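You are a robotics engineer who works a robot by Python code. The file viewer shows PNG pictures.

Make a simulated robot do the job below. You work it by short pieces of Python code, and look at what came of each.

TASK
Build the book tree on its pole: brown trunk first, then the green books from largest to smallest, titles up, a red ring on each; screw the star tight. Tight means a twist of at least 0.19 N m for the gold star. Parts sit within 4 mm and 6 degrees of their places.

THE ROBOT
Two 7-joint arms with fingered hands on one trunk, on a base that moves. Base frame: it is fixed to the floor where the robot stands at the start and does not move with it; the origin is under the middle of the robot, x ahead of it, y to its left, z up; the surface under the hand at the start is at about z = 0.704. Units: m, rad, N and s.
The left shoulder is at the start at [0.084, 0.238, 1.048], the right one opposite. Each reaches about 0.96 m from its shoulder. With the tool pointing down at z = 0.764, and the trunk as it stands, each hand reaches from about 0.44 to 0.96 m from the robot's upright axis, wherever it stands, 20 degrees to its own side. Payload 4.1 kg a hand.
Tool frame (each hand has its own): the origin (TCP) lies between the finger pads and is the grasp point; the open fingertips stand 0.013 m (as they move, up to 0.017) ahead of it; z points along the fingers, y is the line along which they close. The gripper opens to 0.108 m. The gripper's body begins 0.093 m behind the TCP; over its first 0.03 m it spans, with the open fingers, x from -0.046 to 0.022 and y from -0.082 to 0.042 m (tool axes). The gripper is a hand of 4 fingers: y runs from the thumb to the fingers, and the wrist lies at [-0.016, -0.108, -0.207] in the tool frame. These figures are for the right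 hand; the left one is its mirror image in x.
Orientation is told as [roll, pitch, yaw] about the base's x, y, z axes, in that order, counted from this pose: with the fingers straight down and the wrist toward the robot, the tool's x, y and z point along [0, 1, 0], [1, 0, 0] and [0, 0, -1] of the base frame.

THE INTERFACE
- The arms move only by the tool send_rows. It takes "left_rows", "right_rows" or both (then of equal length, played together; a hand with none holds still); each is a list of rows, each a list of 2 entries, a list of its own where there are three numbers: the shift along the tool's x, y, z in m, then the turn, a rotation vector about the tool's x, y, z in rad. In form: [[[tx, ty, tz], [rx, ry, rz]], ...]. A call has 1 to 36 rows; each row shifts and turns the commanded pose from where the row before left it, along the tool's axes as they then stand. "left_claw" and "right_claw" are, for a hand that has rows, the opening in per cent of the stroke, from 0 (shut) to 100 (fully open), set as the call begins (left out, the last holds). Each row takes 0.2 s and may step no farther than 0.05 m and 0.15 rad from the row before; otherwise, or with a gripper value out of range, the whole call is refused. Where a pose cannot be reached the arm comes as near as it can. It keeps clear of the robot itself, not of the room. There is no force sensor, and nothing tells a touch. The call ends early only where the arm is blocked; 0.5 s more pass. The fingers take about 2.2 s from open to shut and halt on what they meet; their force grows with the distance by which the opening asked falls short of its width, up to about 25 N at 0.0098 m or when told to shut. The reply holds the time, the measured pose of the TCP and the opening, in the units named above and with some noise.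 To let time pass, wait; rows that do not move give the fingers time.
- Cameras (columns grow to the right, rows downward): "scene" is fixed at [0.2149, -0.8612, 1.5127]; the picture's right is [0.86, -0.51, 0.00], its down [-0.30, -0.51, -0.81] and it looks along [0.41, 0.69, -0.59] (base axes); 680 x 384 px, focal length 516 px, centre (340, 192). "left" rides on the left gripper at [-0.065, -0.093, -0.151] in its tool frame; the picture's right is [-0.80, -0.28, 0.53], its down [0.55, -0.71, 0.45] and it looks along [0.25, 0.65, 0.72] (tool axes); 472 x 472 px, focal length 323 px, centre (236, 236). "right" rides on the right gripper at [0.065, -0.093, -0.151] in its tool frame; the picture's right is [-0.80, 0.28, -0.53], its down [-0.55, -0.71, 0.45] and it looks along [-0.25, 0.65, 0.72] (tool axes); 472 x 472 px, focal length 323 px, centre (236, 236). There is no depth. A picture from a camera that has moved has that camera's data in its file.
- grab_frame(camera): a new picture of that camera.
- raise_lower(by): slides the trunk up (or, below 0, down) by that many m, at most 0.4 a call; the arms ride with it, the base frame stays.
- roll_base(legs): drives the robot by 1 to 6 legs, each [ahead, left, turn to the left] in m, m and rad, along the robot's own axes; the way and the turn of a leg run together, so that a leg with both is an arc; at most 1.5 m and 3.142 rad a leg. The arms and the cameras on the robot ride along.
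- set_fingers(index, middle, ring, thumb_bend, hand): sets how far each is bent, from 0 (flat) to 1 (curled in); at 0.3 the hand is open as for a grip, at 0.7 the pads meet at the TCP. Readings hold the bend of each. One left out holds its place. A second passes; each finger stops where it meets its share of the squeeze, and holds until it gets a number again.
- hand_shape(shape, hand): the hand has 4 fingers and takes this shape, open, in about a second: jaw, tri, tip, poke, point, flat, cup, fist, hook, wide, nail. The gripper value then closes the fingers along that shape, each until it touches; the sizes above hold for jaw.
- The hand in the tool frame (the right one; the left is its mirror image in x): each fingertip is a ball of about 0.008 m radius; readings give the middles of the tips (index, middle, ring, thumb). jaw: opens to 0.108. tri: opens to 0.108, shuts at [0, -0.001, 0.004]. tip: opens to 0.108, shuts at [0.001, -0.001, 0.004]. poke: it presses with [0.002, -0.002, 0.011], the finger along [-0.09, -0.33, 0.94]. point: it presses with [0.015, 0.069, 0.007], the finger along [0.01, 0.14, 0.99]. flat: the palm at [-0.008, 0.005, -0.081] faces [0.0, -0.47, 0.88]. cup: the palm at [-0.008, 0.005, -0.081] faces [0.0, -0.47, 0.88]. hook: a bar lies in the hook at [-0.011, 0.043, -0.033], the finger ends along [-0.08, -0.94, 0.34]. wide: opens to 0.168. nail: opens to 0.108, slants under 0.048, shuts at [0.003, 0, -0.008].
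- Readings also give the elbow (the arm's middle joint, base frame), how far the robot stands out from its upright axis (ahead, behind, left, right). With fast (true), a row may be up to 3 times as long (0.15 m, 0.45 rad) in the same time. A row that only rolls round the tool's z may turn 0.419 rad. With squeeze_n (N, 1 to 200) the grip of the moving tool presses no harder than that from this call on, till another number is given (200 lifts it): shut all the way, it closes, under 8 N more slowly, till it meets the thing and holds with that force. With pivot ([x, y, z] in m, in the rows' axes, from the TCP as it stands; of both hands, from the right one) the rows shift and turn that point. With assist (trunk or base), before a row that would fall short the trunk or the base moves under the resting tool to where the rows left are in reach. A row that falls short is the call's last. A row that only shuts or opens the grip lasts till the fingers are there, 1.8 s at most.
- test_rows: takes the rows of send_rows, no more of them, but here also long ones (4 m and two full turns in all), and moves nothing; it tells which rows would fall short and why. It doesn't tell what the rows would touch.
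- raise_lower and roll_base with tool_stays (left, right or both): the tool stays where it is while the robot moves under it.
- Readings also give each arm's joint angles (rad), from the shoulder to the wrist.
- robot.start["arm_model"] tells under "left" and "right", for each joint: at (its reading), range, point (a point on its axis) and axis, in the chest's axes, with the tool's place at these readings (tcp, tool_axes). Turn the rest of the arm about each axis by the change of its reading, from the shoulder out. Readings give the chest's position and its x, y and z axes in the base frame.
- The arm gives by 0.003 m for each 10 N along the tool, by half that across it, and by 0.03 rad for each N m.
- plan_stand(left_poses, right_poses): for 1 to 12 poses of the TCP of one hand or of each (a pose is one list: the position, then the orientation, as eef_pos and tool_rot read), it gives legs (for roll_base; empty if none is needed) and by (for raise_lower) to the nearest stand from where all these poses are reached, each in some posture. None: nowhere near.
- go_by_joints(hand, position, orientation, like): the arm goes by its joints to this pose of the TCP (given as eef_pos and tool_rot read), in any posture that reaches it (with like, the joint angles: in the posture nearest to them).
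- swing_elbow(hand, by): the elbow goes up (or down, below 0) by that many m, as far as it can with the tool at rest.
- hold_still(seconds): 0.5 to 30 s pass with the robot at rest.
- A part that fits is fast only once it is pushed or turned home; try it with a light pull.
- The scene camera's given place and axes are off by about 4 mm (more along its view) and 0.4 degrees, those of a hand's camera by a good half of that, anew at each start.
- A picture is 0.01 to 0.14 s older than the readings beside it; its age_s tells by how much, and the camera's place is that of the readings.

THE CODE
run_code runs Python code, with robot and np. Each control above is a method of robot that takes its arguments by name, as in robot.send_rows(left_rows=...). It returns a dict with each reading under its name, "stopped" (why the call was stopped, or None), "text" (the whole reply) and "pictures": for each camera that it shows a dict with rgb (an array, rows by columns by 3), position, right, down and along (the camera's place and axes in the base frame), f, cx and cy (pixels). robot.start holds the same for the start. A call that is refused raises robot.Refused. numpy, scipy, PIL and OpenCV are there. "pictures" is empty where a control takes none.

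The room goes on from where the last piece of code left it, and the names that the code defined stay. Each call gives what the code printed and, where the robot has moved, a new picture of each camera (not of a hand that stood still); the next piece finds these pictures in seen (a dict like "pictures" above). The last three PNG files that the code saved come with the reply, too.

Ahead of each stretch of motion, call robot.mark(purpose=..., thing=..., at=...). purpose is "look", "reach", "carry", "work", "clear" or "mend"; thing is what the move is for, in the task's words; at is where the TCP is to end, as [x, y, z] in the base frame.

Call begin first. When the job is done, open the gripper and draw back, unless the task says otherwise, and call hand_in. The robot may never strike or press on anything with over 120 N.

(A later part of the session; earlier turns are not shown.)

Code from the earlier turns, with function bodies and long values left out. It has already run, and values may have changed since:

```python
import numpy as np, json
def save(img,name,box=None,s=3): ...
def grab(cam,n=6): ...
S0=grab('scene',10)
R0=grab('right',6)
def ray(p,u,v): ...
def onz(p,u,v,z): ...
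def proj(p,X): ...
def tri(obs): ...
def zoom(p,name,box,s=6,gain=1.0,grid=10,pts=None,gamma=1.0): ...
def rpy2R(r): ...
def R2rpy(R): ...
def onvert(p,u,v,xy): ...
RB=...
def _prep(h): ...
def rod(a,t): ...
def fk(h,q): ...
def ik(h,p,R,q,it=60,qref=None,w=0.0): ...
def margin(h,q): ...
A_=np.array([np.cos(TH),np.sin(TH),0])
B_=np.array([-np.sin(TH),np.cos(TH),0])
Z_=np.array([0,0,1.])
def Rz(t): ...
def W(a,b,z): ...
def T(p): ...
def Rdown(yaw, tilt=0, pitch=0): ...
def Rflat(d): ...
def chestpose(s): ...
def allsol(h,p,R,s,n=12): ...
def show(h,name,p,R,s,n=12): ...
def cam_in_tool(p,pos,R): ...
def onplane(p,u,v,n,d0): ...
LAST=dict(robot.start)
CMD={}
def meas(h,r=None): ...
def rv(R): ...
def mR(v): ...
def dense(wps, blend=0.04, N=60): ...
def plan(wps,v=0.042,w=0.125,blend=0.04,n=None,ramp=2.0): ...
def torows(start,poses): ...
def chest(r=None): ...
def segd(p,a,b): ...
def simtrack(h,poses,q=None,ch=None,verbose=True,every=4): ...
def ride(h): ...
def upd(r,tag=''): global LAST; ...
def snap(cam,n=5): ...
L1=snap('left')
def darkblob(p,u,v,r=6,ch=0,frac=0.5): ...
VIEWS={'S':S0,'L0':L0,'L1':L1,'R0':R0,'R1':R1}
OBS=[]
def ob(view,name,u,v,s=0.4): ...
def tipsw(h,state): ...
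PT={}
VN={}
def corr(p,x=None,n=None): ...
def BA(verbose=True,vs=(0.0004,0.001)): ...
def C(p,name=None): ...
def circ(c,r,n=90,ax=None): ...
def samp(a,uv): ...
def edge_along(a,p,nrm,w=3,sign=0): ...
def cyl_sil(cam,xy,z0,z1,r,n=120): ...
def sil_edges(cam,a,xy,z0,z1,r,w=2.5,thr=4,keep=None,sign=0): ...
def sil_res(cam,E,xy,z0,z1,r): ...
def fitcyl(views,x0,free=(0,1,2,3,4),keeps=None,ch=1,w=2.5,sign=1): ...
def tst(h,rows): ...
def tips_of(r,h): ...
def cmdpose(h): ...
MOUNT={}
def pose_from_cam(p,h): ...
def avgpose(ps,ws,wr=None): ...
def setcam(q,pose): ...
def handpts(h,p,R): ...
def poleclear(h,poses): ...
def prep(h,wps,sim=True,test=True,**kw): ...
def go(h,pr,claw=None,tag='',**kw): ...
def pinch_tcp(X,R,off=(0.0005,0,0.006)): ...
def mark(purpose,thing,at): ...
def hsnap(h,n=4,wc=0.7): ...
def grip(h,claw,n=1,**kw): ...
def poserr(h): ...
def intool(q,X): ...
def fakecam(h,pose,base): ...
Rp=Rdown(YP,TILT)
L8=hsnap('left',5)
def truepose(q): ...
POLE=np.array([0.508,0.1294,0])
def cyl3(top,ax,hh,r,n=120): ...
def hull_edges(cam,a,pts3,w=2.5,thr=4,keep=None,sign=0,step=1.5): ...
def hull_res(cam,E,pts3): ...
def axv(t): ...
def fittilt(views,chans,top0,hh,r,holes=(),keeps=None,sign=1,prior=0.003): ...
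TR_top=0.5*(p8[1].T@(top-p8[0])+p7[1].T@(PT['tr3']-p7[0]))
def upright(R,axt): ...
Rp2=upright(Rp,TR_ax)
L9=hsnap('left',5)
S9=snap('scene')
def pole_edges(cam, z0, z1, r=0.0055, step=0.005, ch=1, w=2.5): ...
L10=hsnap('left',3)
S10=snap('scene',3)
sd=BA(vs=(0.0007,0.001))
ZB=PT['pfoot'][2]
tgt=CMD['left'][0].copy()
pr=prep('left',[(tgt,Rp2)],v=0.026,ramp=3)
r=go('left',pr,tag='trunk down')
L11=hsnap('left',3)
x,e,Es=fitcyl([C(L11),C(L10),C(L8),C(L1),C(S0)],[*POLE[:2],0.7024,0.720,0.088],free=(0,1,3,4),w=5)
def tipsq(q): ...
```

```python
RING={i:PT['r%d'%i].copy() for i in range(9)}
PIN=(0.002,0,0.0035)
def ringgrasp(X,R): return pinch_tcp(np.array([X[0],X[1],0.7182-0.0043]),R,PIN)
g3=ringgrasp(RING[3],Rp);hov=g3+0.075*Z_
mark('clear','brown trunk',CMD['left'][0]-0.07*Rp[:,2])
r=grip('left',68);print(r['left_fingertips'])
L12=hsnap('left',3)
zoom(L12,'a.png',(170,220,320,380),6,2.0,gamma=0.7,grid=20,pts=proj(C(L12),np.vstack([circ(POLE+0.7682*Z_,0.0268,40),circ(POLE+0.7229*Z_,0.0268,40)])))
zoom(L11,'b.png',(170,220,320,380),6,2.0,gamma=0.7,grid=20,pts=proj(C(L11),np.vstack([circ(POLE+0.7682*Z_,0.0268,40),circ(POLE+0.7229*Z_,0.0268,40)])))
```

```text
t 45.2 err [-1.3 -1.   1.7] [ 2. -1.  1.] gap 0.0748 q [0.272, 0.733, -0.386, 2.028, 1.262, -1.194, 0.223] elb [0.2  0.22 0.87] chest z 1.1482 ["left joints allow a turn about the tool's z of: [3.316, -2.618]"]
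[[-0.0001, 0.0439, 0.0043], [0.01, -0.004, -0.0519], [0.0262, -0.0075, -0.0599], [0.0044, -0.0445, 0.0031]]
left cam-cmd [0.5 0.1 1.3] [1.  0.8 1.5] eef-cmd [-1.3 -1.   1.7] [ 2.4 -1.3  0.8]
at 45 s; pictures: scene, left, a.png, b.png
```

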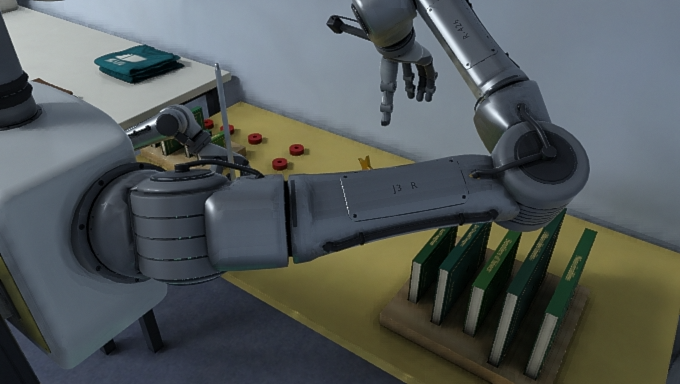

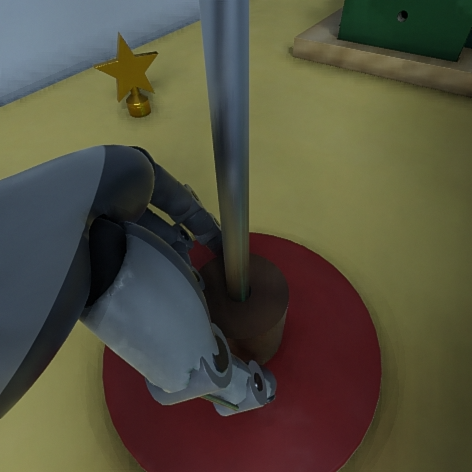

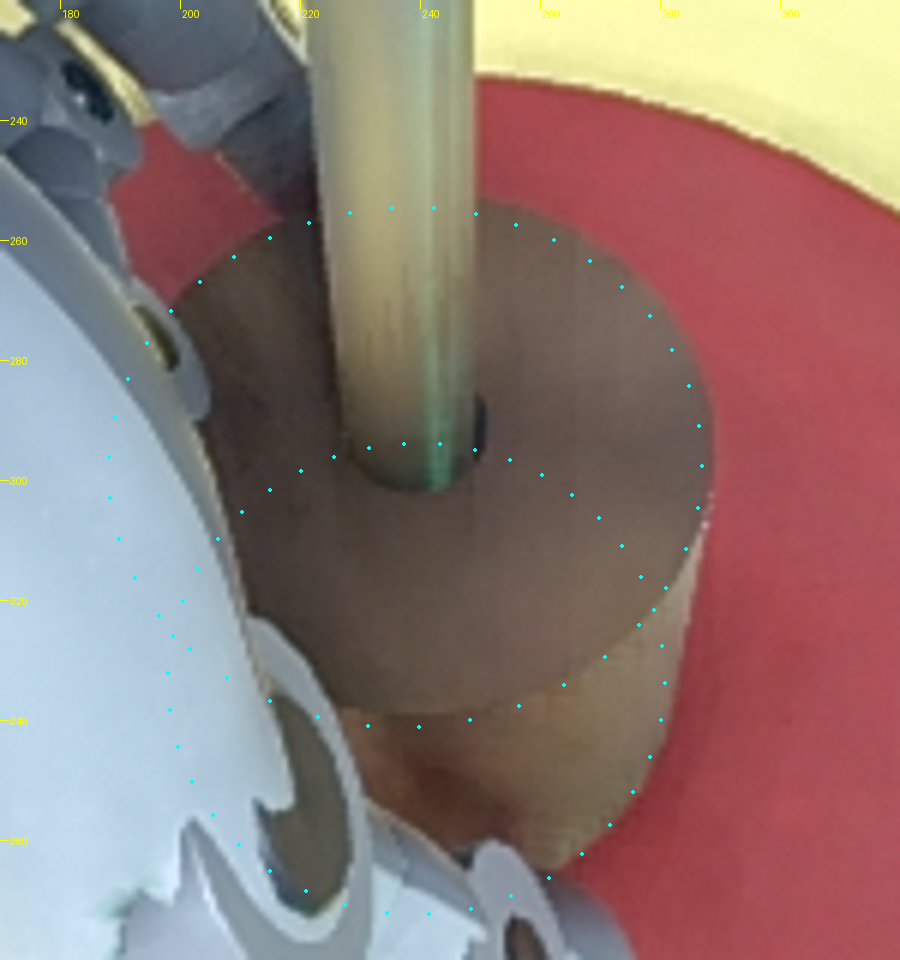

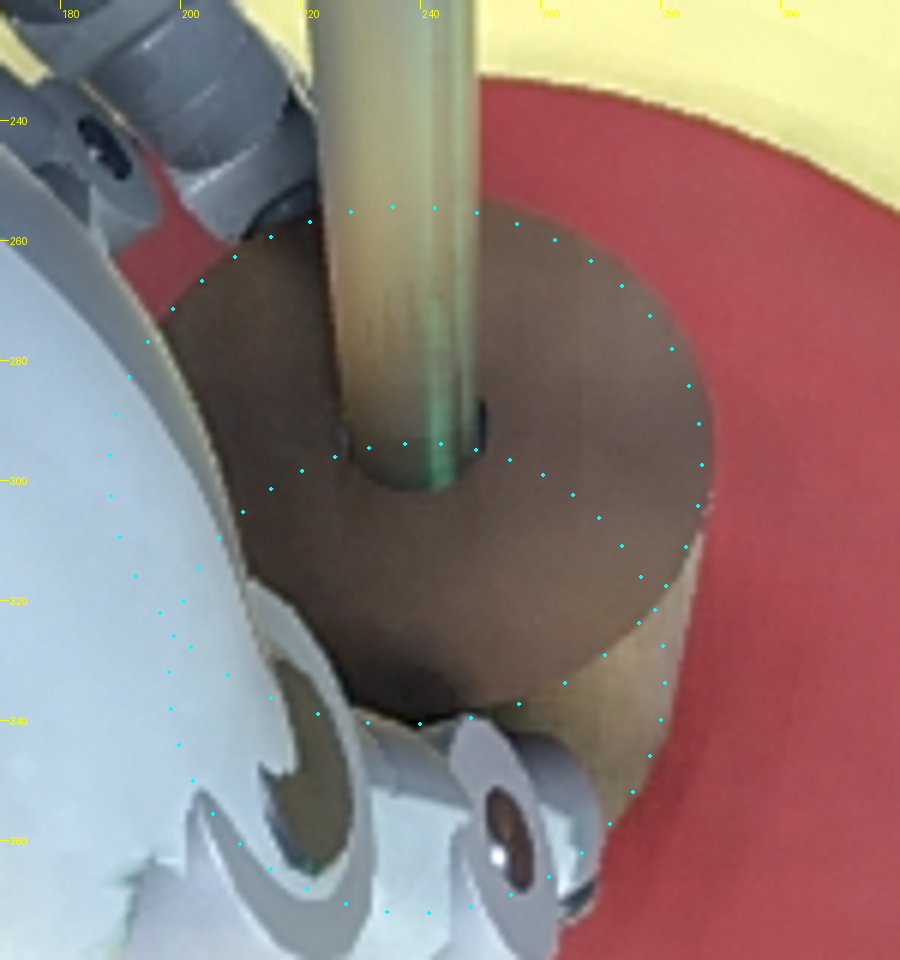

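```python
p0=CMD['left'][0]
pr=prep('left',[(p0-0.075*Rp[:,2],Rp),(hov+0.02*Z_+0.3*(p0-hov)*[1,1,0],Rp),(hov,Rp)],sim='v',v=0.035,blend=0.03)
mark('reach','red ring',g3)
r=go('left',pr,tag='hover ring3')
L13=hsnap('left',4)
zoom(L13,'a.png',(100,200,400,472),3.5,1.8,gamma=0.7,grid=20,pts=proj(C(L13),np.vstack([circ(RING[i],0.0218,30) for i in (1,2,3)])))
```

```text
0 tcp [ 0.52 -0.09  0.77] [ 0.3   0.74 -0.38  2.02  1.29 -1.2   0.22] e0.000 elb [0.21 0.22 0.88] wr [0.51 0.07 0.94] pole 0.14
4 tcp [ 0.5  -0.    0.82] [ 0.2   0.93 -0.18  2.07  1.54 -1.23  0.13] e0.000 elb [0.17 0.28 0.92] wr [0.49 0.16 0.98] pole 0.22
8 tcp [0.43 0.11 0.8 ] [-0.09  1.07  0.06  2.04  1.77 -1.24 -0.15] e0.000 elb [0.07 0.31 0.96] wr [0.41 0.27 0.97] pole 0.34
10 tcp [0.41 0.14 0.79] [-0.16  1.09  0.12  1.97  1.82 -1.27 -0.26] e0.000 elb [0.06 0.32 0.97] wr [0.4  0.31 0.96] pole 0.38
n 11 q [-0.16  1.09  0.12  1.97  1.82 -1.27 -0.26] arm-pole 0.14 margin 0.42 hand-pole (np.float64(0.022), 0, 6)
every row is in reach
t 48.4 err [0.3 1.3 2.5] [-2.  1. -4.] gap 0.0748 q [-0.157, 1.045, 0.155, 1.979, 1.798, -1.318, -0.253] elb [0.05 0.31 0.96] chest z 1.1481 ["left joints allow a turn about the tool's z of: [2.793, -2.967]"]
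left cam-cmd [0.6 1.3 0.7] [-3.5  1.5 -0.4] eef-cmd [0.3 1.3 2.5] [-1.7  1.4 -4.1]
at 48 s; pictures: scene, left, a.png
```

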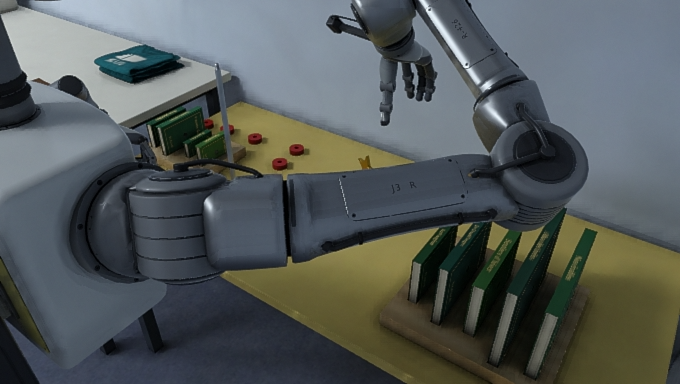

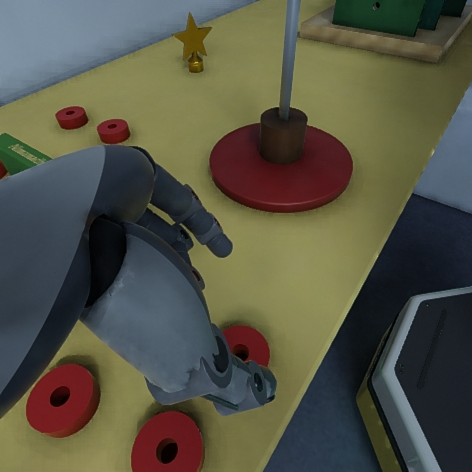

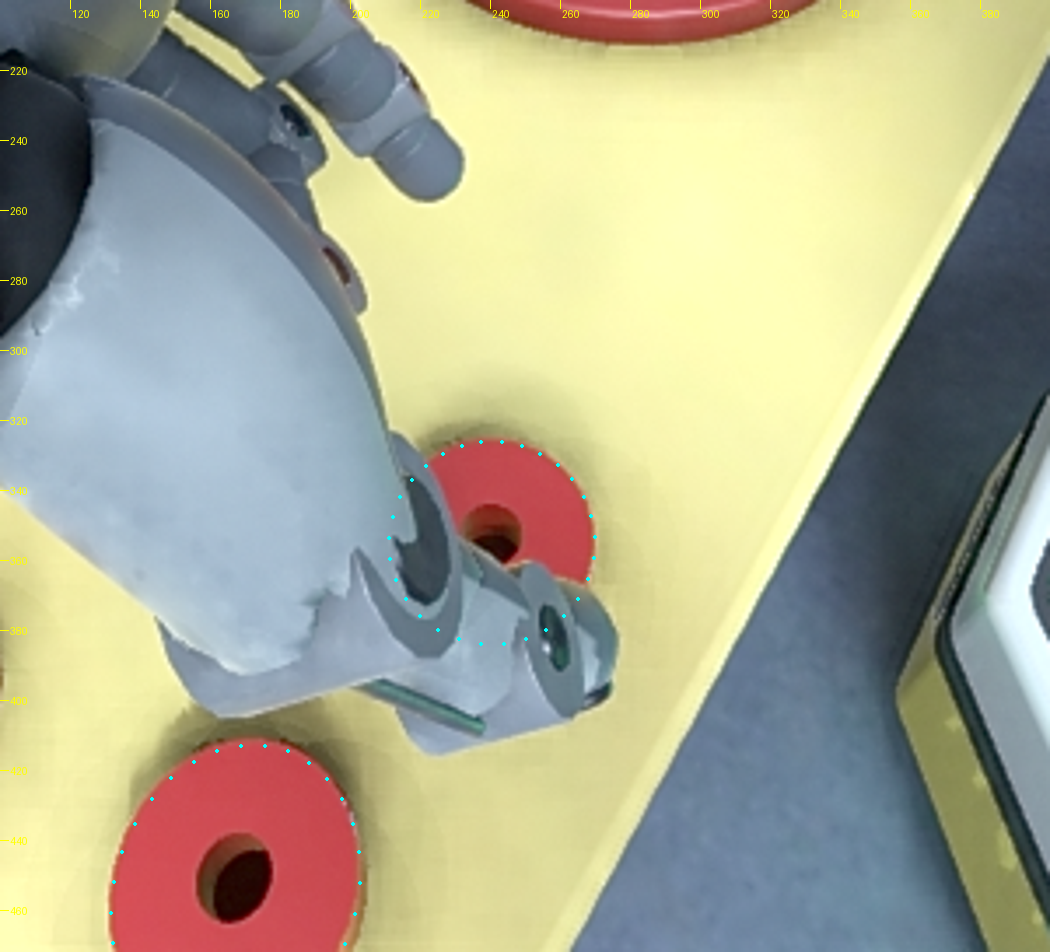

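```python
VIEWS['L13']=L13
for n_,uv,r_ in(('r2',(166.7,450.5),19),('r1',(59.5,397),17),('r7',(112,126),7),('r8',(70,112.5),7)):
    b_=darkblob(L13,*uv,r_,frac=0.75);print(n_,b_);ob('L13',n_,*b_[0],0.5)
ob('L13','R1hole',376.5,6,0.8)
for k,c in RB.items():
    for j,nm in enumerate(('nl','nr','fl','fr')):
        if not any(o[0]=='S' and o[1]==k+nm for o in OBS) and k+nm in ('R2nr','R3nr','R1nr'): ob('S',k+nm,*c[j],0.6)
sd=BA(vs=(0.0007,0.001))
for n in sorted(PT):
    if n[0]=='R':print(n,T(PT[n]),(sd[n]*1000).round(1))
cS=C(S0)
HOLES={'R1':(439.4,261.6),'R2':(467.6,269),'R3':(498.4,285),'R4':(533.4,287.3)}
BK={}
for k,c in RB.items():
    zt=PT[k+'fr'][2];P4=np.array([T(onz(cS,*c[j],zt)) for j in range(4)])
    ctr=P4.mean(0);L_=P4[2:,0].mean()-P4[:2,0].mean();th=(P4[[0,2],1]-P4[[1,3],1]).mean();yaw=np.arctan2(P4[2:,1].mean()-P4[:2,1].mean(),L_)
    BK[k]=dict(c=ctr,L=L_,th=th);print(k,ctr,'L %.4f th %.4f yaw %.2f'%(L_,th,np.degrees(yaw)),T(onplane(cS,*HOLES[k],B_,ctr[1]-th/2)) if k in HOLES else '')
```

```text
r2 ((166.98, 450.96), (21.42, 26.48))
r1 ((60.0, 396.58), (16.88, 24.2))
r7 ((112.19, 126.41), (4.87, 9.88))
r8 ((70.1, 112.91), (4.24, 9.61))
cost 13.0 n 127
scene [-0.3 -0.2 -1.3  1.7 -3.3 -5.3] +- [1.7 1.6 2.1 1.5 1.5 1.2]
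left [ 1.6  0.5  1.2 -0.6  1.9  0.3] +- [0.8 0.7 0.8 1.2 1.3 1.2]
right [-0.3  0.2  1.7 -0.3 -0.5 -1.5] +- [1.  1.  1.7 2.3 2.3 2.2]
R1bf [ 0.6729 -0.5735  0.7367] [2.4 1.6 3.6]
R1bn [ 0.4982 -0.5781  0.7324] [1.2 1.2 1.8]
R1fl [ 0.6734 -0.5758  0.84  ] [1.5 1.1 1.9]
R1fr [ 0.6747 -0.5946  0.8383] [1.3 1.1 1.6]
R1hole [ 0.5869 -0.5765  0.7759] [1.3 1.3 1.7]
R1nr [ 0.5004 -0.5963  0.8397] [1.4 1.4 1.6]
R2fr [ 0.6959 -0.6567  0.8743] [1.8 1.5 1.7]
R2nr [ 0.4766 -0.6584  0.8746] [1.4 1.4 1.6]
R3fr [ 0.6861 -0.721   0.8558] [1.9 1.6 1.8]
R3nr [ 0.4888 -0.7227  0.8568] [1.5 1.4 1.7]
R4bn [ 0.4508 -0.7643  0.7335] [1.5 1.5 1.9]
R4fl [ 0.7241 -0.7614  0.9125] [1.7 1.3 1.5]
R4fr [ 0.7241 -0.7808  0.9116] [1.6 1.3 1.4]
R5fl [ 0.7119 -0.8231  0.893 ] [1.8 1.4 1.6]
R5fr [ 0.7122 -0.8443  0.8927] [1.7 1.4 1.5]
R1 [ 0.5878 -0.5857  0.8383] L 0.1738 th 0.0190 yaw 0.58 [ 0.5941 -0.5952  0.7721]
R2 [ 0.5864 -0.6483  0.8743] L 0.2202 th 0.0183 yaw 0.49 [ 0.5871 -0.6575  0.7921]
R3 [ 0.588  -0.7105  0.8558] L 0.1967 th 0.0225 yaw 0.33 [ 0.5885 -0.7217  0.7846]
R4 [ 0.589  -0.7723  0.9116] L 0.2716 th 0.0188 yaw 0.53 [ 0.5979 -0.7817  0.8068]
R5 [ 0.5886 -0.8346  0.8927] L 0.2475 th 0.0207 yaw 0.44
at 48 s; pictures: none, as the robot has not moved
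```

```python
YB=np.radians(0.45)
Rb=Rdown(np.pi/2+YB)
for k in BK: BK[k]['top']=BK[k]['c'][2]; BK[k]['W']=BK[k]['top']-0.712
def bookgrasp(k,d,R=None,xo=-0.005):
    R=Rb if R is None else R
    c=W(0.588 if k[0]=='R' else BK[k]['c'][0],BK[k]['c'][1],BK[k]['top']-d);return c-R[:,0]*xo
g=bookgrasp('R4',0.052);hov=g+0.13*Z_
c,Rc=chest();q0=np.array(LAST['right_joint angles'])
qt,e=ik('right',Rc.T@(hov-c),Rc.T@Rb,[1.0,1.25,-1.1,1.0,-0.85,1.45,1.2],60);print(qt,e)
for t in np.linspace(0,1,11):
    p,R,Ps,As=fk('right',q0+t*(qt-q0));pw=c+Rc@p;Rw=Rc@R
    tips=pw+np.array(LAST['right_fingertips'])@Rw.T
    print(t.round(1),T(pw).round(3),'min tip z %.3f'%tips[:,2].min(),'cam',T(pw+Rw@MOUNT['right'][0]).round(2),'elb',T(c+Rc@Ps[3]).round(2))
# then on to the pole
D=1.3;Rf=Rflat(D)
ps=plan([(hov,Rb),(g,Rb),(g+0.03*Z_,Rb)]);q,_,_=simtrack('right',ps,qt)
ps=plan([(g+0.03*Z_,Rb),(g+0.22*Z_,Rb),(POLE+1.15*Z_-0.20*Rf[:,2],Rf),(POLE+1.13*Z_-0.048*Rf[:,2],Rf),(POLE+0.78*Z_-0.048*Rf[:,2],Rf)]);q,_,m=simtrack('right',ps,q,every=3);print(m)
```

```text
[ 1.0781  1.4001 -1.1183  0.9662 -0.825   1.6461  1.3688] 3.8032310290291367e-06
0.0 [ 0.601 -0.467  1.084] min tip z 1.080 cam [ 0.51 -0.4   1.23] elb [ 0.36 -0.77  1.18]
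0.1 [ 0.603 -0.476  1.067] min tip z 1.049 cam [ 0.56 -0.43  1.24] elb [ 0.35 -0.78  1.17]
0.2 [ 0.612 -0.49   1.055] min tip z 1.022 cam [ 0.61 -0.47  1.24] elb [ 0.35 -0.78  1.17]
0.3 [ 0.623 -0.512  1.045] min tip z 1.001 cam [ 0.65 -0.53  1.23] elb [ 0.34 -0.79  1.17]
0.4 [ 0.635 -0.542  1.034] min tip z 0.986 cam [ 0.67 -0.6   1.21] elb [ 0.33 -0.8   1.17]
0.5 [ 0.643 -0.58   1.021] min tip z 0.973 cam [ 0.68 -0.67  1.18] elb [ 0.32 -0.8   1.17]
0.6 [ 0.644 -0.622  1.008] min tip z 0.964 cam [ 0.66 -0.74  1.16] elb [ 0.31 -0.81  1.17]
0.7 [ 0.637 -0.666  0.997] min tip z 0.962 cam [ 0.63 -0.79  1.14] elb [ 0.3  -0.82  1.17]
0.8 [ 0.622 -0.706  0.989] min tip z 0.965 cam [ 0.59 -0.83  1.13] elb [ 0.29 -0.82  1.17]
0.9 [ 0.603 -0.742  0.986] min tip z 0.973 cam [ 0.55 -0.85  1.13] elb [ 0.28 -0.83  1.17]
1.0 [ 0.583 -0.772  0.99 ] min tip z 0.985 cam [ 0.52 -0.87  1.14] elb [ 0.27 -0.84  1.17]
0 tcp [ 0.58 -0.77  0.98] [ 1.06  1.4  -1.13  0.97 -0.82  1.62  1.35] e0.000 elb [ 0.27 -0.84  1.17] wr [ 0.6  -0.88  1.18] pole 0.79
4 tcp [ 0.58 -0.77  0.89] [ 0.95  1.34 -1.16  0.96 -0.8   1.5   1.26] e0.000 elb [ 0.27 -0.83  1.13] wr [ 0.6  -0.88  1.1 ] pole 0.78
0 tcp [ 0.58 -0.77  0.9 ] [ 0.97  1.35 -1.16  0.97 -0.8   1.52  1.27] e0.000 elb [ 0.27 -0.84  1.14] wr [ 0.6  -0.88  1.11] pole 0.78
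3 tcp [ 0.58 -0.77  1.02] [ 1.16  1.42 -1.17  0.95 -0.8   1.69  1.39] e0.000 elb [ 0.27 -0.83  1.19] wr [ 0.6  -0.88  1.23] pole 0.79
6 tcp [ 0.57 -0.73  1.09] [ 1.23  1.52 -1.12  1.19 -0.8   1.63  1.34] e0.000 elb [ 0.25 -0.84  1.22] wr [ 0.57 -0.83  1.3 ] pole 0.76
9 tcp [ 0.56 -0.67  1.09] [ 1.18  1.61 -1.04  1.5  -0.8   1.44  1.16] e0.000 elb [ 0.21 -0.85  1.23] wr [ 0.53 -0.77  1.3 ] pole 0.70
12 tcp [ 0.54 -0.61  1.1 ] [ 1.14  1.66 -0.98  1.75 -0.82  1.26  0.96] e0.000 elb [ 0.19 -0.86  1.24] wr [ 0.48 -0.71  1.31] pole 0.65
15 tcp [ 0.53 -0.54  1.11] [ 1.12  1.68 -0.92  1.94 -0.86  1.11  0.75] e0.000 elb [ 0.19 -0.86  1.24] wr [ 0.45 -0.66  1.3 ] pole 0.60
18 tcp [ 0.51 -0.48  1.12] [ 1.1   1.65 -0.86  2.08 -0.94  0.98  0.56] e0.000 elb [ 0.19 -0.86  1.24] wr [ 0.42 -0.62  1.29] pole 0.56
21 tcp [ 0.5  -0.42  1.13] [ 1.11  1.56 -0.83  2.17 -1.05  0.89  0.38] e0.000 elb [ 0.22 -0.85  1.22] wr [ 0.4  -0.57  1.28] pole 0.53
24 tcp [ 0.48 -0.36  1.14] [ 1.14  1.43 -0.81  2.22 -1.18  0.85  0.21] e0.000 elb [ 0.27 -0.84  1.2 ] wr [ 0.39 -0.53  1.27] pole 0.49
27 tcp [ 0.47 -0.3   1.15] [ 1.2   1.27 -0.82  2.22 -1.31  0.85  0.02] e0.000 elb [ 0.32 -0.8   1.19] wr [ 0.39 -0.49  1.26] pole 0.44
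30 tcp [ 0.49 -0.18  1.14] [ 1.39  0.93 -0.98  2.08 -1.57  0.86  0.2 ] e0.000 elb [ 0.41 -0.7   1.18] wr [ 0.42 -0.38  1.24] pole 0.33
33 tcp [ 0.5  -0.14  1.04] [ 1.3   0.78 -1.12  2.02 -1.83  0.76  0.26] e0.000 elb [ 0.43 -0.66  1.13] wr [ 0.43 -0.33  1.15] pole 0.25
36 tcp [ 0.5  -0.14  0.91] [ 1.11  0.71 -1.23  1.95 -2.04  0.63  0.21] e0.000 elb [ 0.42 -0.66  1.05] wr [ 0.43 -0.33  1.02] pole 0.25
39 tcp [ 0.5  -0.14  0.79] [ 0.95  0.64 -1.34  1.77 -2.14  0.46  0.08] e0.000 elb [ 0.39 -0.65  0.98] wr [ 0.43 -0.33  0.9 ] pole 0.25
40 tcp [ 0.5  -0.14  0.78] [ 0.94  0.63 -1.36  1.74 -2.13  0.44  0.05] e0.000 elb [ 0.39 -0.65  0.97] wr [ 0.43 -0.33  0.89] pole 0.25
0.26333078379177866
at 48 s; pictures: none, as the robot has not moved
```

```python
print('wall corner',T(onplane(C(L8),311,80,A_,1.03)),T(onplane(C(L10),292,60,A_,1.03)),T(onplane(C(R0),430,125,A_,1.03)))
```

```text
wall corner [ 1.03   -1.1159  0.8219] [ 1.03   -1.1096  0.7709] [ 1.03  -1.111  0.929]
at 48 s; pictures: none, as the robot has not moved
```

```python
mark('reach','largest green book',g)
r=upd(robot.go_by_joints(hand='right',position=[float(x) for x in hov],orientation=[float(x) for x in R2rpy(Rb)],like=[float(x) for x in qt]),'swing')
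print(r['text'])
CMD['right']=cmdpose('right');print(CMD['right'][0]-hov,rv(CMD['right'][1]@Rb.T))
R2=hsnap('right',4);S14=snap('scene',4)
def bookbox(k):
    b=BK[k];ca=0.588 if k[0]=='R' else b['c'][0];ax=Rz(YB)@A_;bx=Rz(YB)@B_;c=W(ca,b['c'][1],b['top'])
    return np.array([c+sa*b['L']/2*ax+sb*b['th']/2*bx for sa in np.linspace(-1,1,21) for sb in(-1,1)])
zoom(R2,'a.png',(0,100,472,472),2.8,2.0,gamma=0.7,grid=20,pts=proj(C(R2),np.vstack([bookbox(k) for k in BK])))
```

```text
time_s: 52.9
left_eef_pos: [0.3149, 0.3002, 0.7947]
left_tool_rot: [-0.562, 0.001, -0.23]
left_finger_gap: 0.0748
left_shape: tip
left_bend: [0.43, 0.93, 0.95, 0.42]
left_fingertips: [[-0.0001, 0.0439, 0.0043], [0.0099, -0.0042, -0.0512], [0.0262, -0.0075, -0.0599], [0.0044, -0.0445, 0.0031]]
left_joint angles: [-0.157, 1.047, 0.166, 1.986, 1.801, -1.326, -0.244]
left_elbow: [-0.0831, 0.3037, 0.9514]
right_eef_pos: [0.8505, -0.4639, 0.9889]
right_tool_rot: [0.003, 0.0, 2.004]
right_finger_gap: 0.1077
right_shape: jaw
right_bend: [0.3, 0.3, 0.3, 0.3]
right_fingertips: [[0.0092, 0.0612, 0.0039], [-0.0104, 0.0614, 0.0043], [-0.0287, 0.0624, -0.0006], [-0.0072, -0.0609, 0.0012]]
right_joint angles: [1.065, 1.408, -1.089, 0.983, -0.836, 1.651, 1.384]
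right_elbow: [0.5892, -0.653, 1.1698]
trunk travel left (down, up): [-0.65, 0.29]
robot x, y, heading: [0.1095, -0.2408, 0.426]
stands out: [0.644, 0.289, 0.651, 0.727]
chest position: [0.1104, -0.2387, 1.1438]
chest axes: [[0.9111, 0.4121, -0.0029], [-0.4121, 0.9111, 0.0002], [0.0027, 0.001, 1.0]]
[ 0.     -0.      0.0004] [0.     0.     0.0001]
right cam-cmd [ 0.1 -0.3  1.4] [-2.4  4.3 -0.8] eef-cmd [ 1.3  0.1 -1.1] [-1.3  2.7  1.1]
at 53 s; pictures: scene, right, a.png
```

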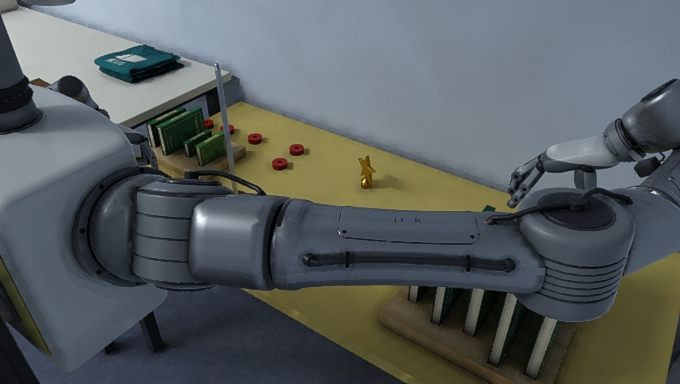

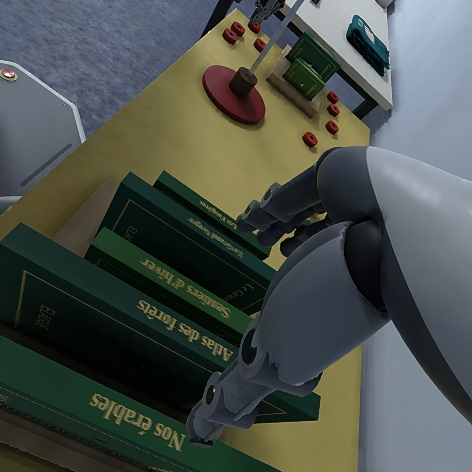

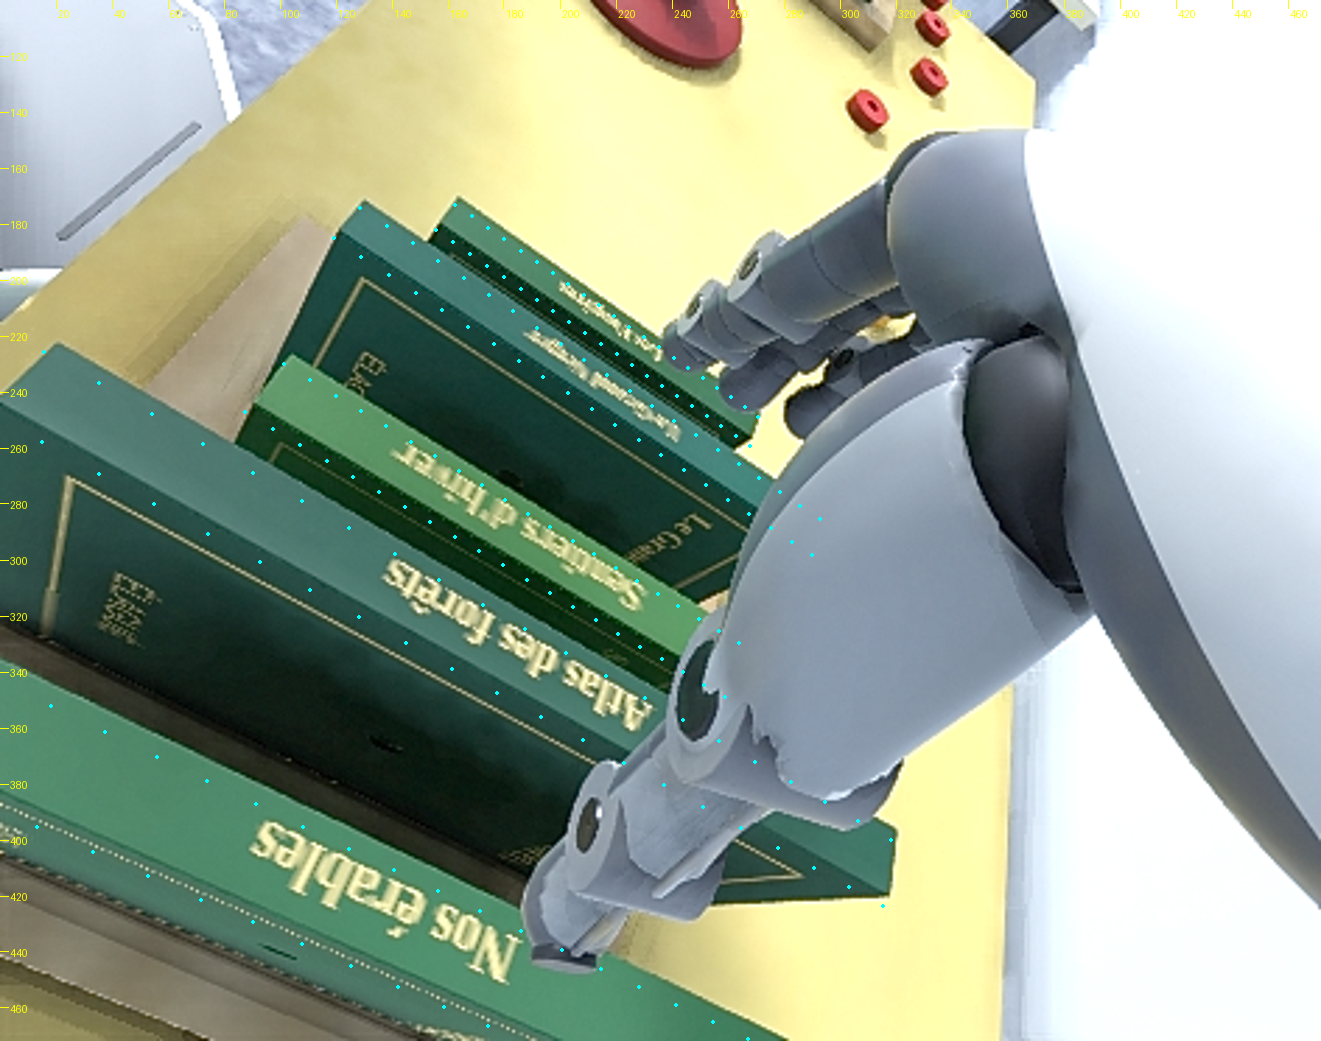

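```python
zoom(R2,'a.png',(0,150,190,270),7,2.4,gamma=0.7,grid=10)
zoom(R2,'b.png',(190,0,360,160),7,1.8,gamma=0.7,grid=10)
zoom(R2,'c.png',(110,330,340,450),6,3.5,gamma=0.6,grid=10)
```

```text
at 53 s; pictures: a.png, b.png, c.png
```

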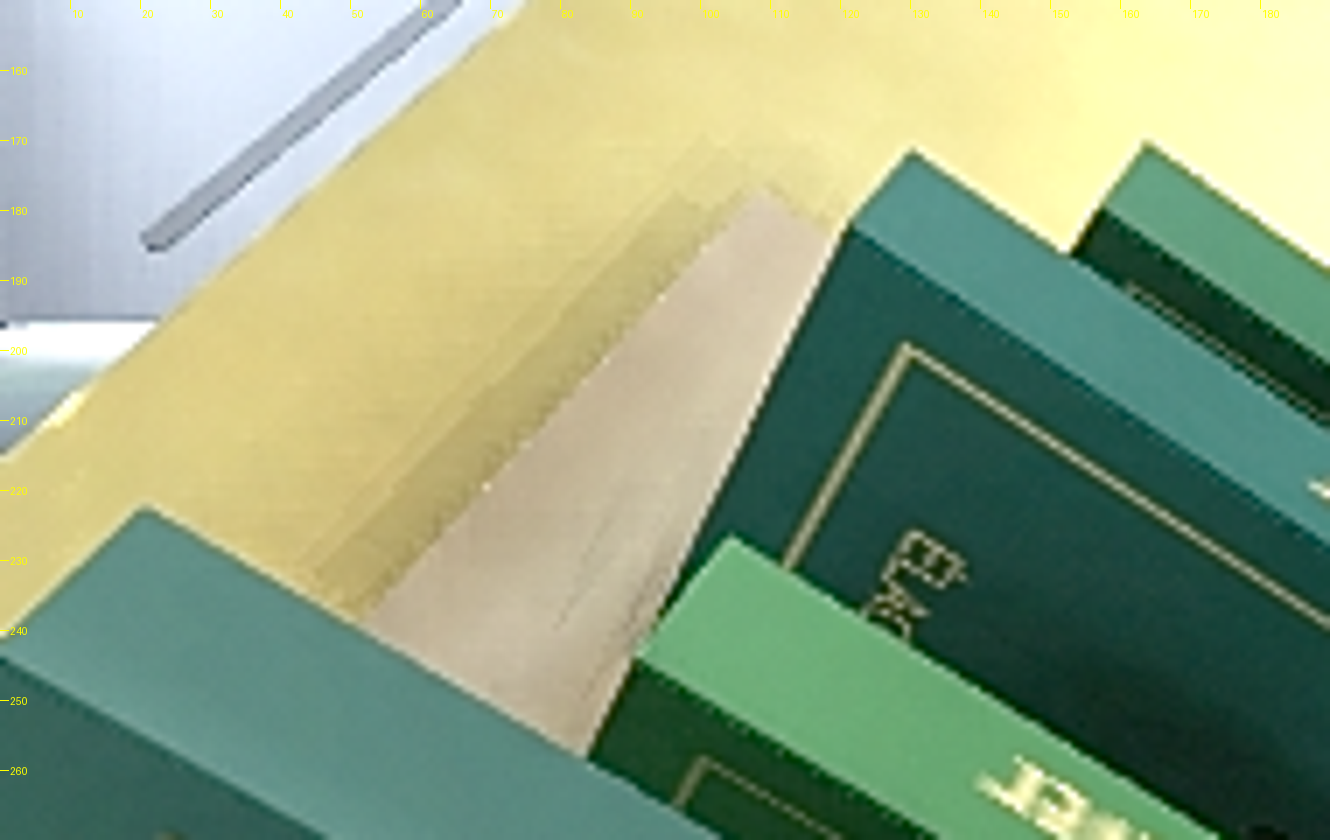

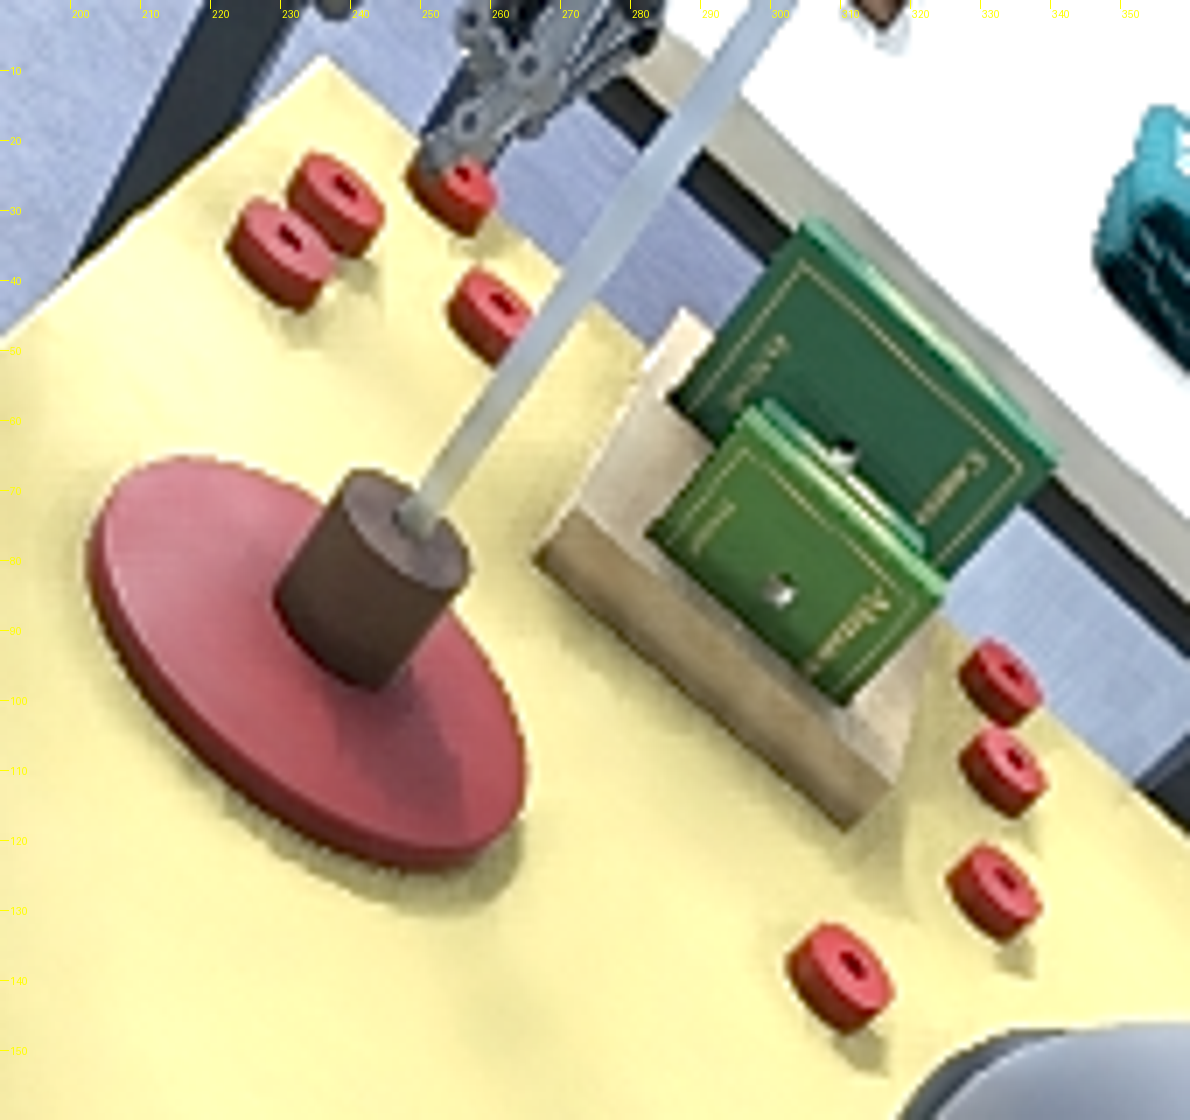

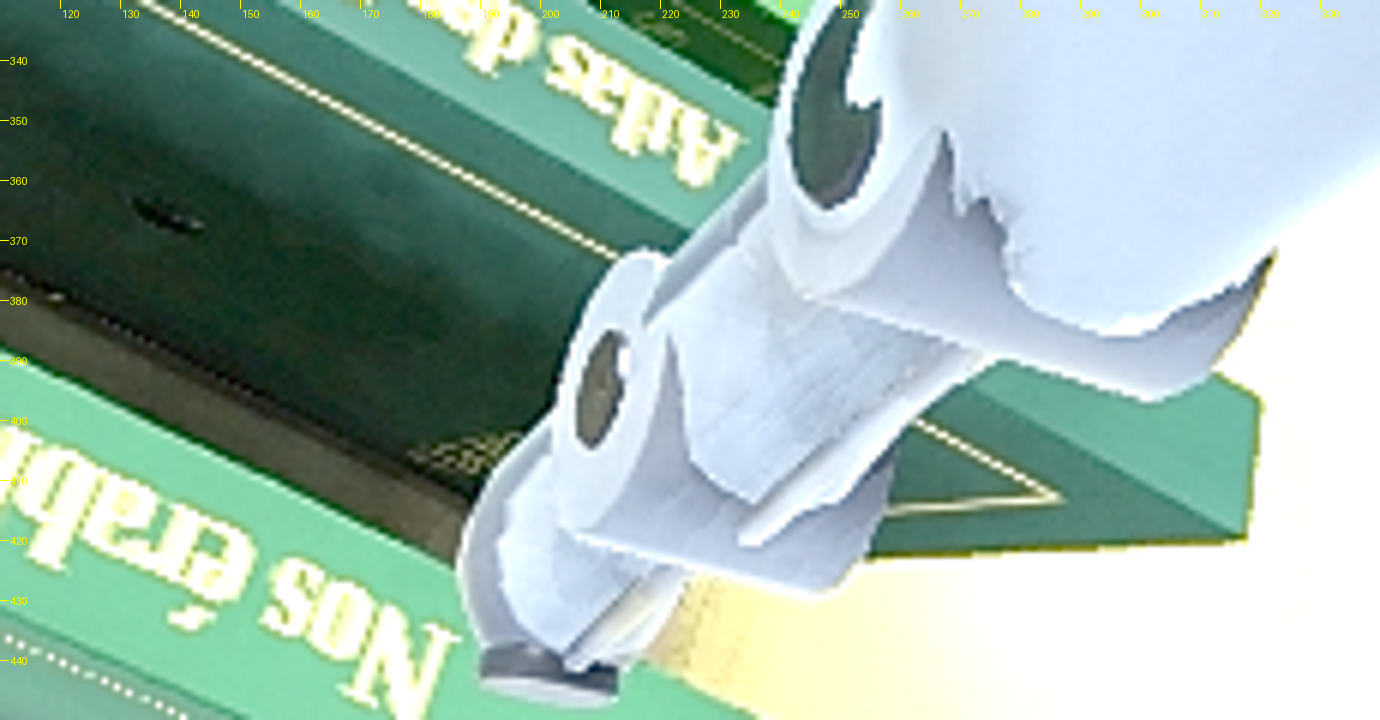

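```python
VIEWS['R2']=R2
for n_,uv in(('r7',(311.6,137.6)),('r8',(333.8,125.7)),('r6',(335,108.2)),('r5',(334.5,96)),('r3',(231.2,33.6)),('r2',(239.2,27)),('r1',(261.8,43.3))):
    b_=darkblob(R2,*uv,3);ob('R2',n_,*b_[0],0.35)
for n_,uv in(('R4nl',(20.6,222)),('R4fl',(320.6,396.5)),('R4fr',(318,420)),('R3nl',(104.3,226.2)),('R3nr',(90.5,243.8)),('R2nl',(130.2,171)),('R2nr',(121,181.8)),('R1nl',(163.7,170)),('R1nr',(157.2,179.7))):
    ob('R2',n_,*uv,0.5)
for k in('R1','R2','R3','R4'):ob('S',k+'nl',*RB[k][0],0.6)
ob('R2','R4hole',137.8,366,0.8);ob('S','R4hole',533.4,287.3,0.8)
sd=BA(vs=(0.0007,0.001))
for n in sorted(PT):
    if n[0]=='R' or n=='ptip':print(n,T(PT[n]),(sd[n]*1000).round(1))
print(PT['ptip'],VN['R2']*1000)
```

```text
cost 265.7 n 156
scene [ 0.1 -0.5  1.1  1.8 -4.3 -4.3] +- [1.7 1.6 1.8 1.4 1.4 1.1]
left [ 1.2  0.4  1.  -1.6  2.3  0.3] +- [0.7 0.7 0.8 1.2 1.2 1.1]
right [-0.4 -0.   1.6 -2.2 -3.2  0.5] +- [0.9 0.8 1.2 1.6 1.7 1.7]
  big R2 r7 [ 0.  -0.8]
  big R2 r8 [ 1.  28.5]
  big R2 r6 [-1.3 16.5]
  big R2 r5 [ 0.1 11.4]
R1bf [ 0.6721 -0.5722  0.7369] [2.3 1.4 3.5]
R1bn [ 0.4978 -0.5766  0.7329] [1.1 1.1 1.8]
R1fl [ 0.6726 -0.5746  0.8403] [1.3 1.  1.9]
R1fr [ 0.674  -0.5934  0.8385] [1.2 1.  1.6]
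R1hole [ 0.5863 -0.5752  0.7763] [1.2 1.2 1.7]
R1nl [ 0.4992 -0.5762  0.8397] [0.9 1.3 1.6]
R1nr [ 0.5001 -0.5954  0.8398] [0.9 1.1 1.2]
R2fr [ 0.6953 -0.6553  0.8744] [1.7 1.5 1.7]
R2nl [ 0.4762 -0.6382  0.8742] [0.9 1.2 1.5]
R2nr [ 0.4765 -0.6569  0.875 ] [0.9 1.  1.2]
R3fr [ 0.6855 -0.7195  0.8559] [1.8 1.5 1.8]
R3nl [ 0.4886 -0.6982  0.8569] [0.9 1.1 1.6]
R3nr [ 0.4889 -0.7211  0.8571] [0.9 1.  1.3]
R4bn [ 0.4504 -0.7624  0.7336] [1.4 1.4 1.8]
R4fl [ 0.7235 -0.7605  0.9117] [1.  1.  1.1]
R4fr [ 0.7236 -0.7795  0.9115] [1.  1.  1.1]
R4hole [ 0.5863 -0.7822  0.8169] [1.2 1.4 2.9]
R4nl [ 0.452  -0.7624  0.9127] [1.  1.  1.4]
R5fl [ 0.7109 -0.8213  0.8929] [1.5 1.2 1.4]
R5fr [ 0.7113 -0.8425  0.8926] [1.4 1.2 1.4]
ptip [ 0.5161 -0.0909  1.1075] [0.6 0.8 0.9]
[0.5078 0.1296 1.1075] [-0.8062  0.7135 -0.1555 -1.0706 -0.8462  0.5838]
at 53 s; pictures: none, as the robot has not moved
```

```python
ren={'r8':'r6','r6':'r5','r5':'r4'}
OBS[:]=[(o[0],ren.get(o[1],o[1]),*o[2:]) if o[0]=='R2' else o for o in OBS]
sd=BA(vs=(0.0007,0.001))
for n in('R4fl','R4fr','R4nl','R4hole','R5fl','R5fr','ptip'):print(n,T(PT[n]),(sd[n]*1000).round(1))
tb={n:T(PT[n]) for n in PT}
BK['R4']['c'][1]=(tb['R4fl'][1]+tb['R4nl'][1])/2-0.0095;print(BK['R4'])
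g=bookgrasp('R4',0.052)+0.0005*B_
pr=prep('right',[(g+0.074*Z_,Rb)],v=0.014)
r=go('right',pr,claw=33,tag='above R4');print(r['right_fingertips'])
R3=hsnap('right',3)
zoom(R3,'a.png',(100,150,400,440),3.5,2.2,gamma=0.7,grid=20,pts=proj(C(R3),np.vstack([bookbox('R4'),tipsq(R3)])))
```

```text
cost 18.4 n 156
scene [-0.  -0.6  1.   1.8 -4.  -5. ] +- [1.7 1.5 1.8 1.4 1.4 1.1]
left [ 1.6  0.5  1.1 -0.7  1.9  0.6] +- [0.7 0.7 0.8 1.1 1.2 1.1]
right [-0.8  0.1  1.9 -1.8 -1.9 -2.2] +- [0.8 0.8 1.2 1.5 1.4 1.6]
R4fl [ 0.7234 -0.7601  0.9124] [1.  1.  1.1]
R4fr [ 0.7235 -0.7792  0.9122] [1. 1. 1.]
R4nl [ 0.4524 -0.7626  0.9126] [1.  1.  1.4]
R4hole [ 0.5868 -0.782   0.8172] [1.2 1.4 2.8]
R5fl [ 0.7113 -0.8215  0.8933] [1.5 1.2 1.4]
R5fr [ 0.7117 -0.8427  0.8931] [1.4 1.2 1.3]
ptip [ 0.516  -0.0911  1.1074] [0.6 0.8 0.9]
{'c': array([ 0.589 , -0.7708,  0.9116]), 'L': np.float64(0.2716080376398632), 'th': np.float64(0.018829032244679245), 'top': np.float64(0.911649426747096), 'W': np.float64(0.19964942674709607)}
n 6 q [ 1.01  1.38 -1.14  0.98 -0.81  1.56  1.32] arm-pole 0.79 margin 0.36 hand-pole (np.float64(0.621), 5, 5)
every row is in reach
t 54.6 err [0.1 1.4 0.5] [-1.  3.  1.] gap 0.039 q [0.976, 1.377, -1.093, 0.995, -0.834, 1.566, 1.332] elb [ 0.27 -0.84  1.15] chest z 1.1438 ["right joints allow a turn about the tool's z of: [1.396, -4.712]"]
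[[0.0083, 0.0267, 0.005], [-0.0105, 0.0272, 0.0038], [-0.0269, 0.0258, -0.0005], [-0.0022, -0.0273, 0.0025]]
right cam-cmd [ 0.7 -0.6  0.4] [-2.1  3.4 -1.4] eef-cmd [0.1 1.4 0.5] [-1.3  2.7  1.2]
at 55 s; pictures: scene, right, a.png
```

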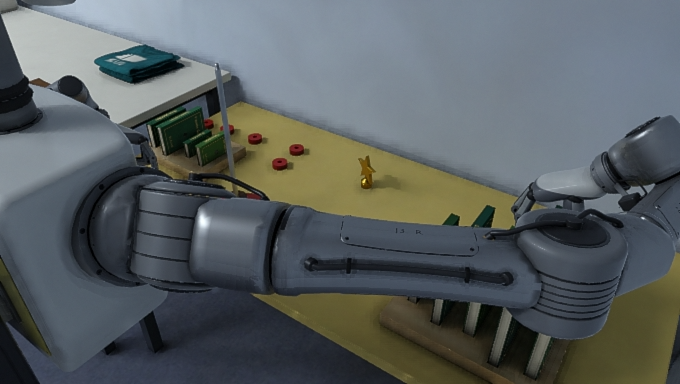

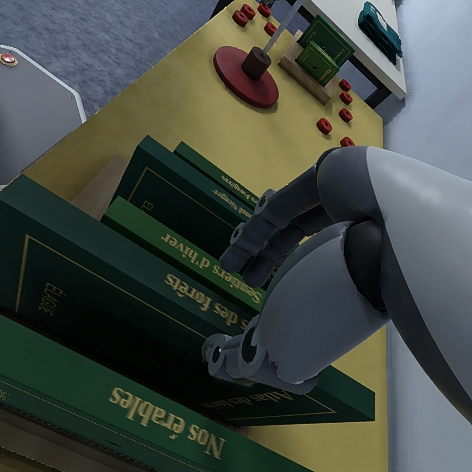

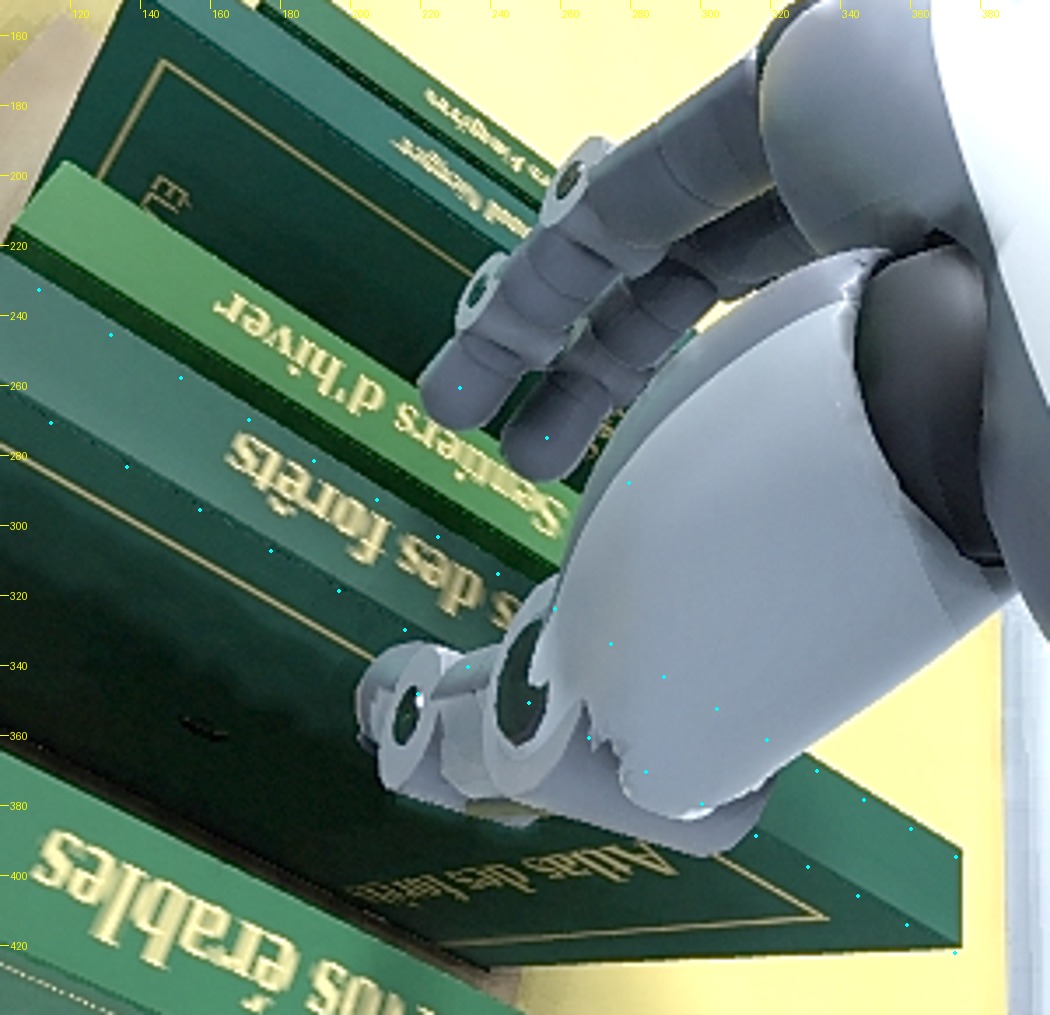

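```python
g=g+0.001*B_
r=go('right',prep('right',[(g+0.046*Z_,Rb)],v=0.016,ramp=1.2,sim=False,test=False),tag='R4 in')
if poserr('right')<0.0035:
    r=go('right',prep('right',[(g,Rb)],v=0.018,ramp=1.2,sim=False,test=False),tag='R4 at');print(r['right_fingertips'])
    if poserr('right')<0.0035:
        r=grip('right',0,squeeze_n=200);print(r['right_fingertips'])
R4=hsnap('right',3)
zoom(R4,'a.png',(100,150,400,440),3.5,2.6,gamma=0.65,grid=20,pts=proj(C(R4),np.vstack([bookbox('R4'),tipsq(R4)])))
```

```text
t 55.6 err [ 0.2  0.  -2.2] [-1.  3.  2.] gap 0.0356 q [0.934, 1.356, -1.096, 0.99, -0.836, 1.525, 1.304] elb [ 0.27 -0.84  1.13] chest z 1.1438 ["right joints allow a turn about the tool's z of: [1.396, -4.712]"]
t 56.7 err [ 0.7 -0.4 -0.5] [-1.  3.  2.] gap 0.0356 q [0.878, 1.312, -1.103, 0.962, -0.838, 1.475, 1.255] elb [ 0.27 -0.84  1.11] chest z 1.1438 ["right joints allow a turn about the tool's z of: [1.396, -4.538]"]
[[0.0098, 0.0249, 0.0032], [-0.0098, 0.0254, 0.0044], [-0.0269, 0.0258, -0.0005], [-0.0026, -0.026, 0.0025]]
t 58.4 err [ 0.6 -0.2 -0.2] [-2.  4.  4.] gap 0.0136 q [0.88, 1.312, -1.103, 0.962, -0.838, 1.478, 1.251] elb [ 0.27 -0.83  1.11] chest z 1.1438 ["right joints allow a turn about the tool's z of: [1.396, -4.538]"]
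[[0.0095, 0.0129, 0.0042], [-0.0092, 0.0136, 0.0038], [-0.0279, 0.0146, 0.001], [0.0001, -0.0165, 0.0026]]
right cam-cmd [-1.1  0.7  0.6] [-2.7  3.9  3.6] eef-cmd [ 0.6 -0.2 -0.2] [-1.7  3.6  4.2]
at 58 s; pictures: scene, right, a.png
```

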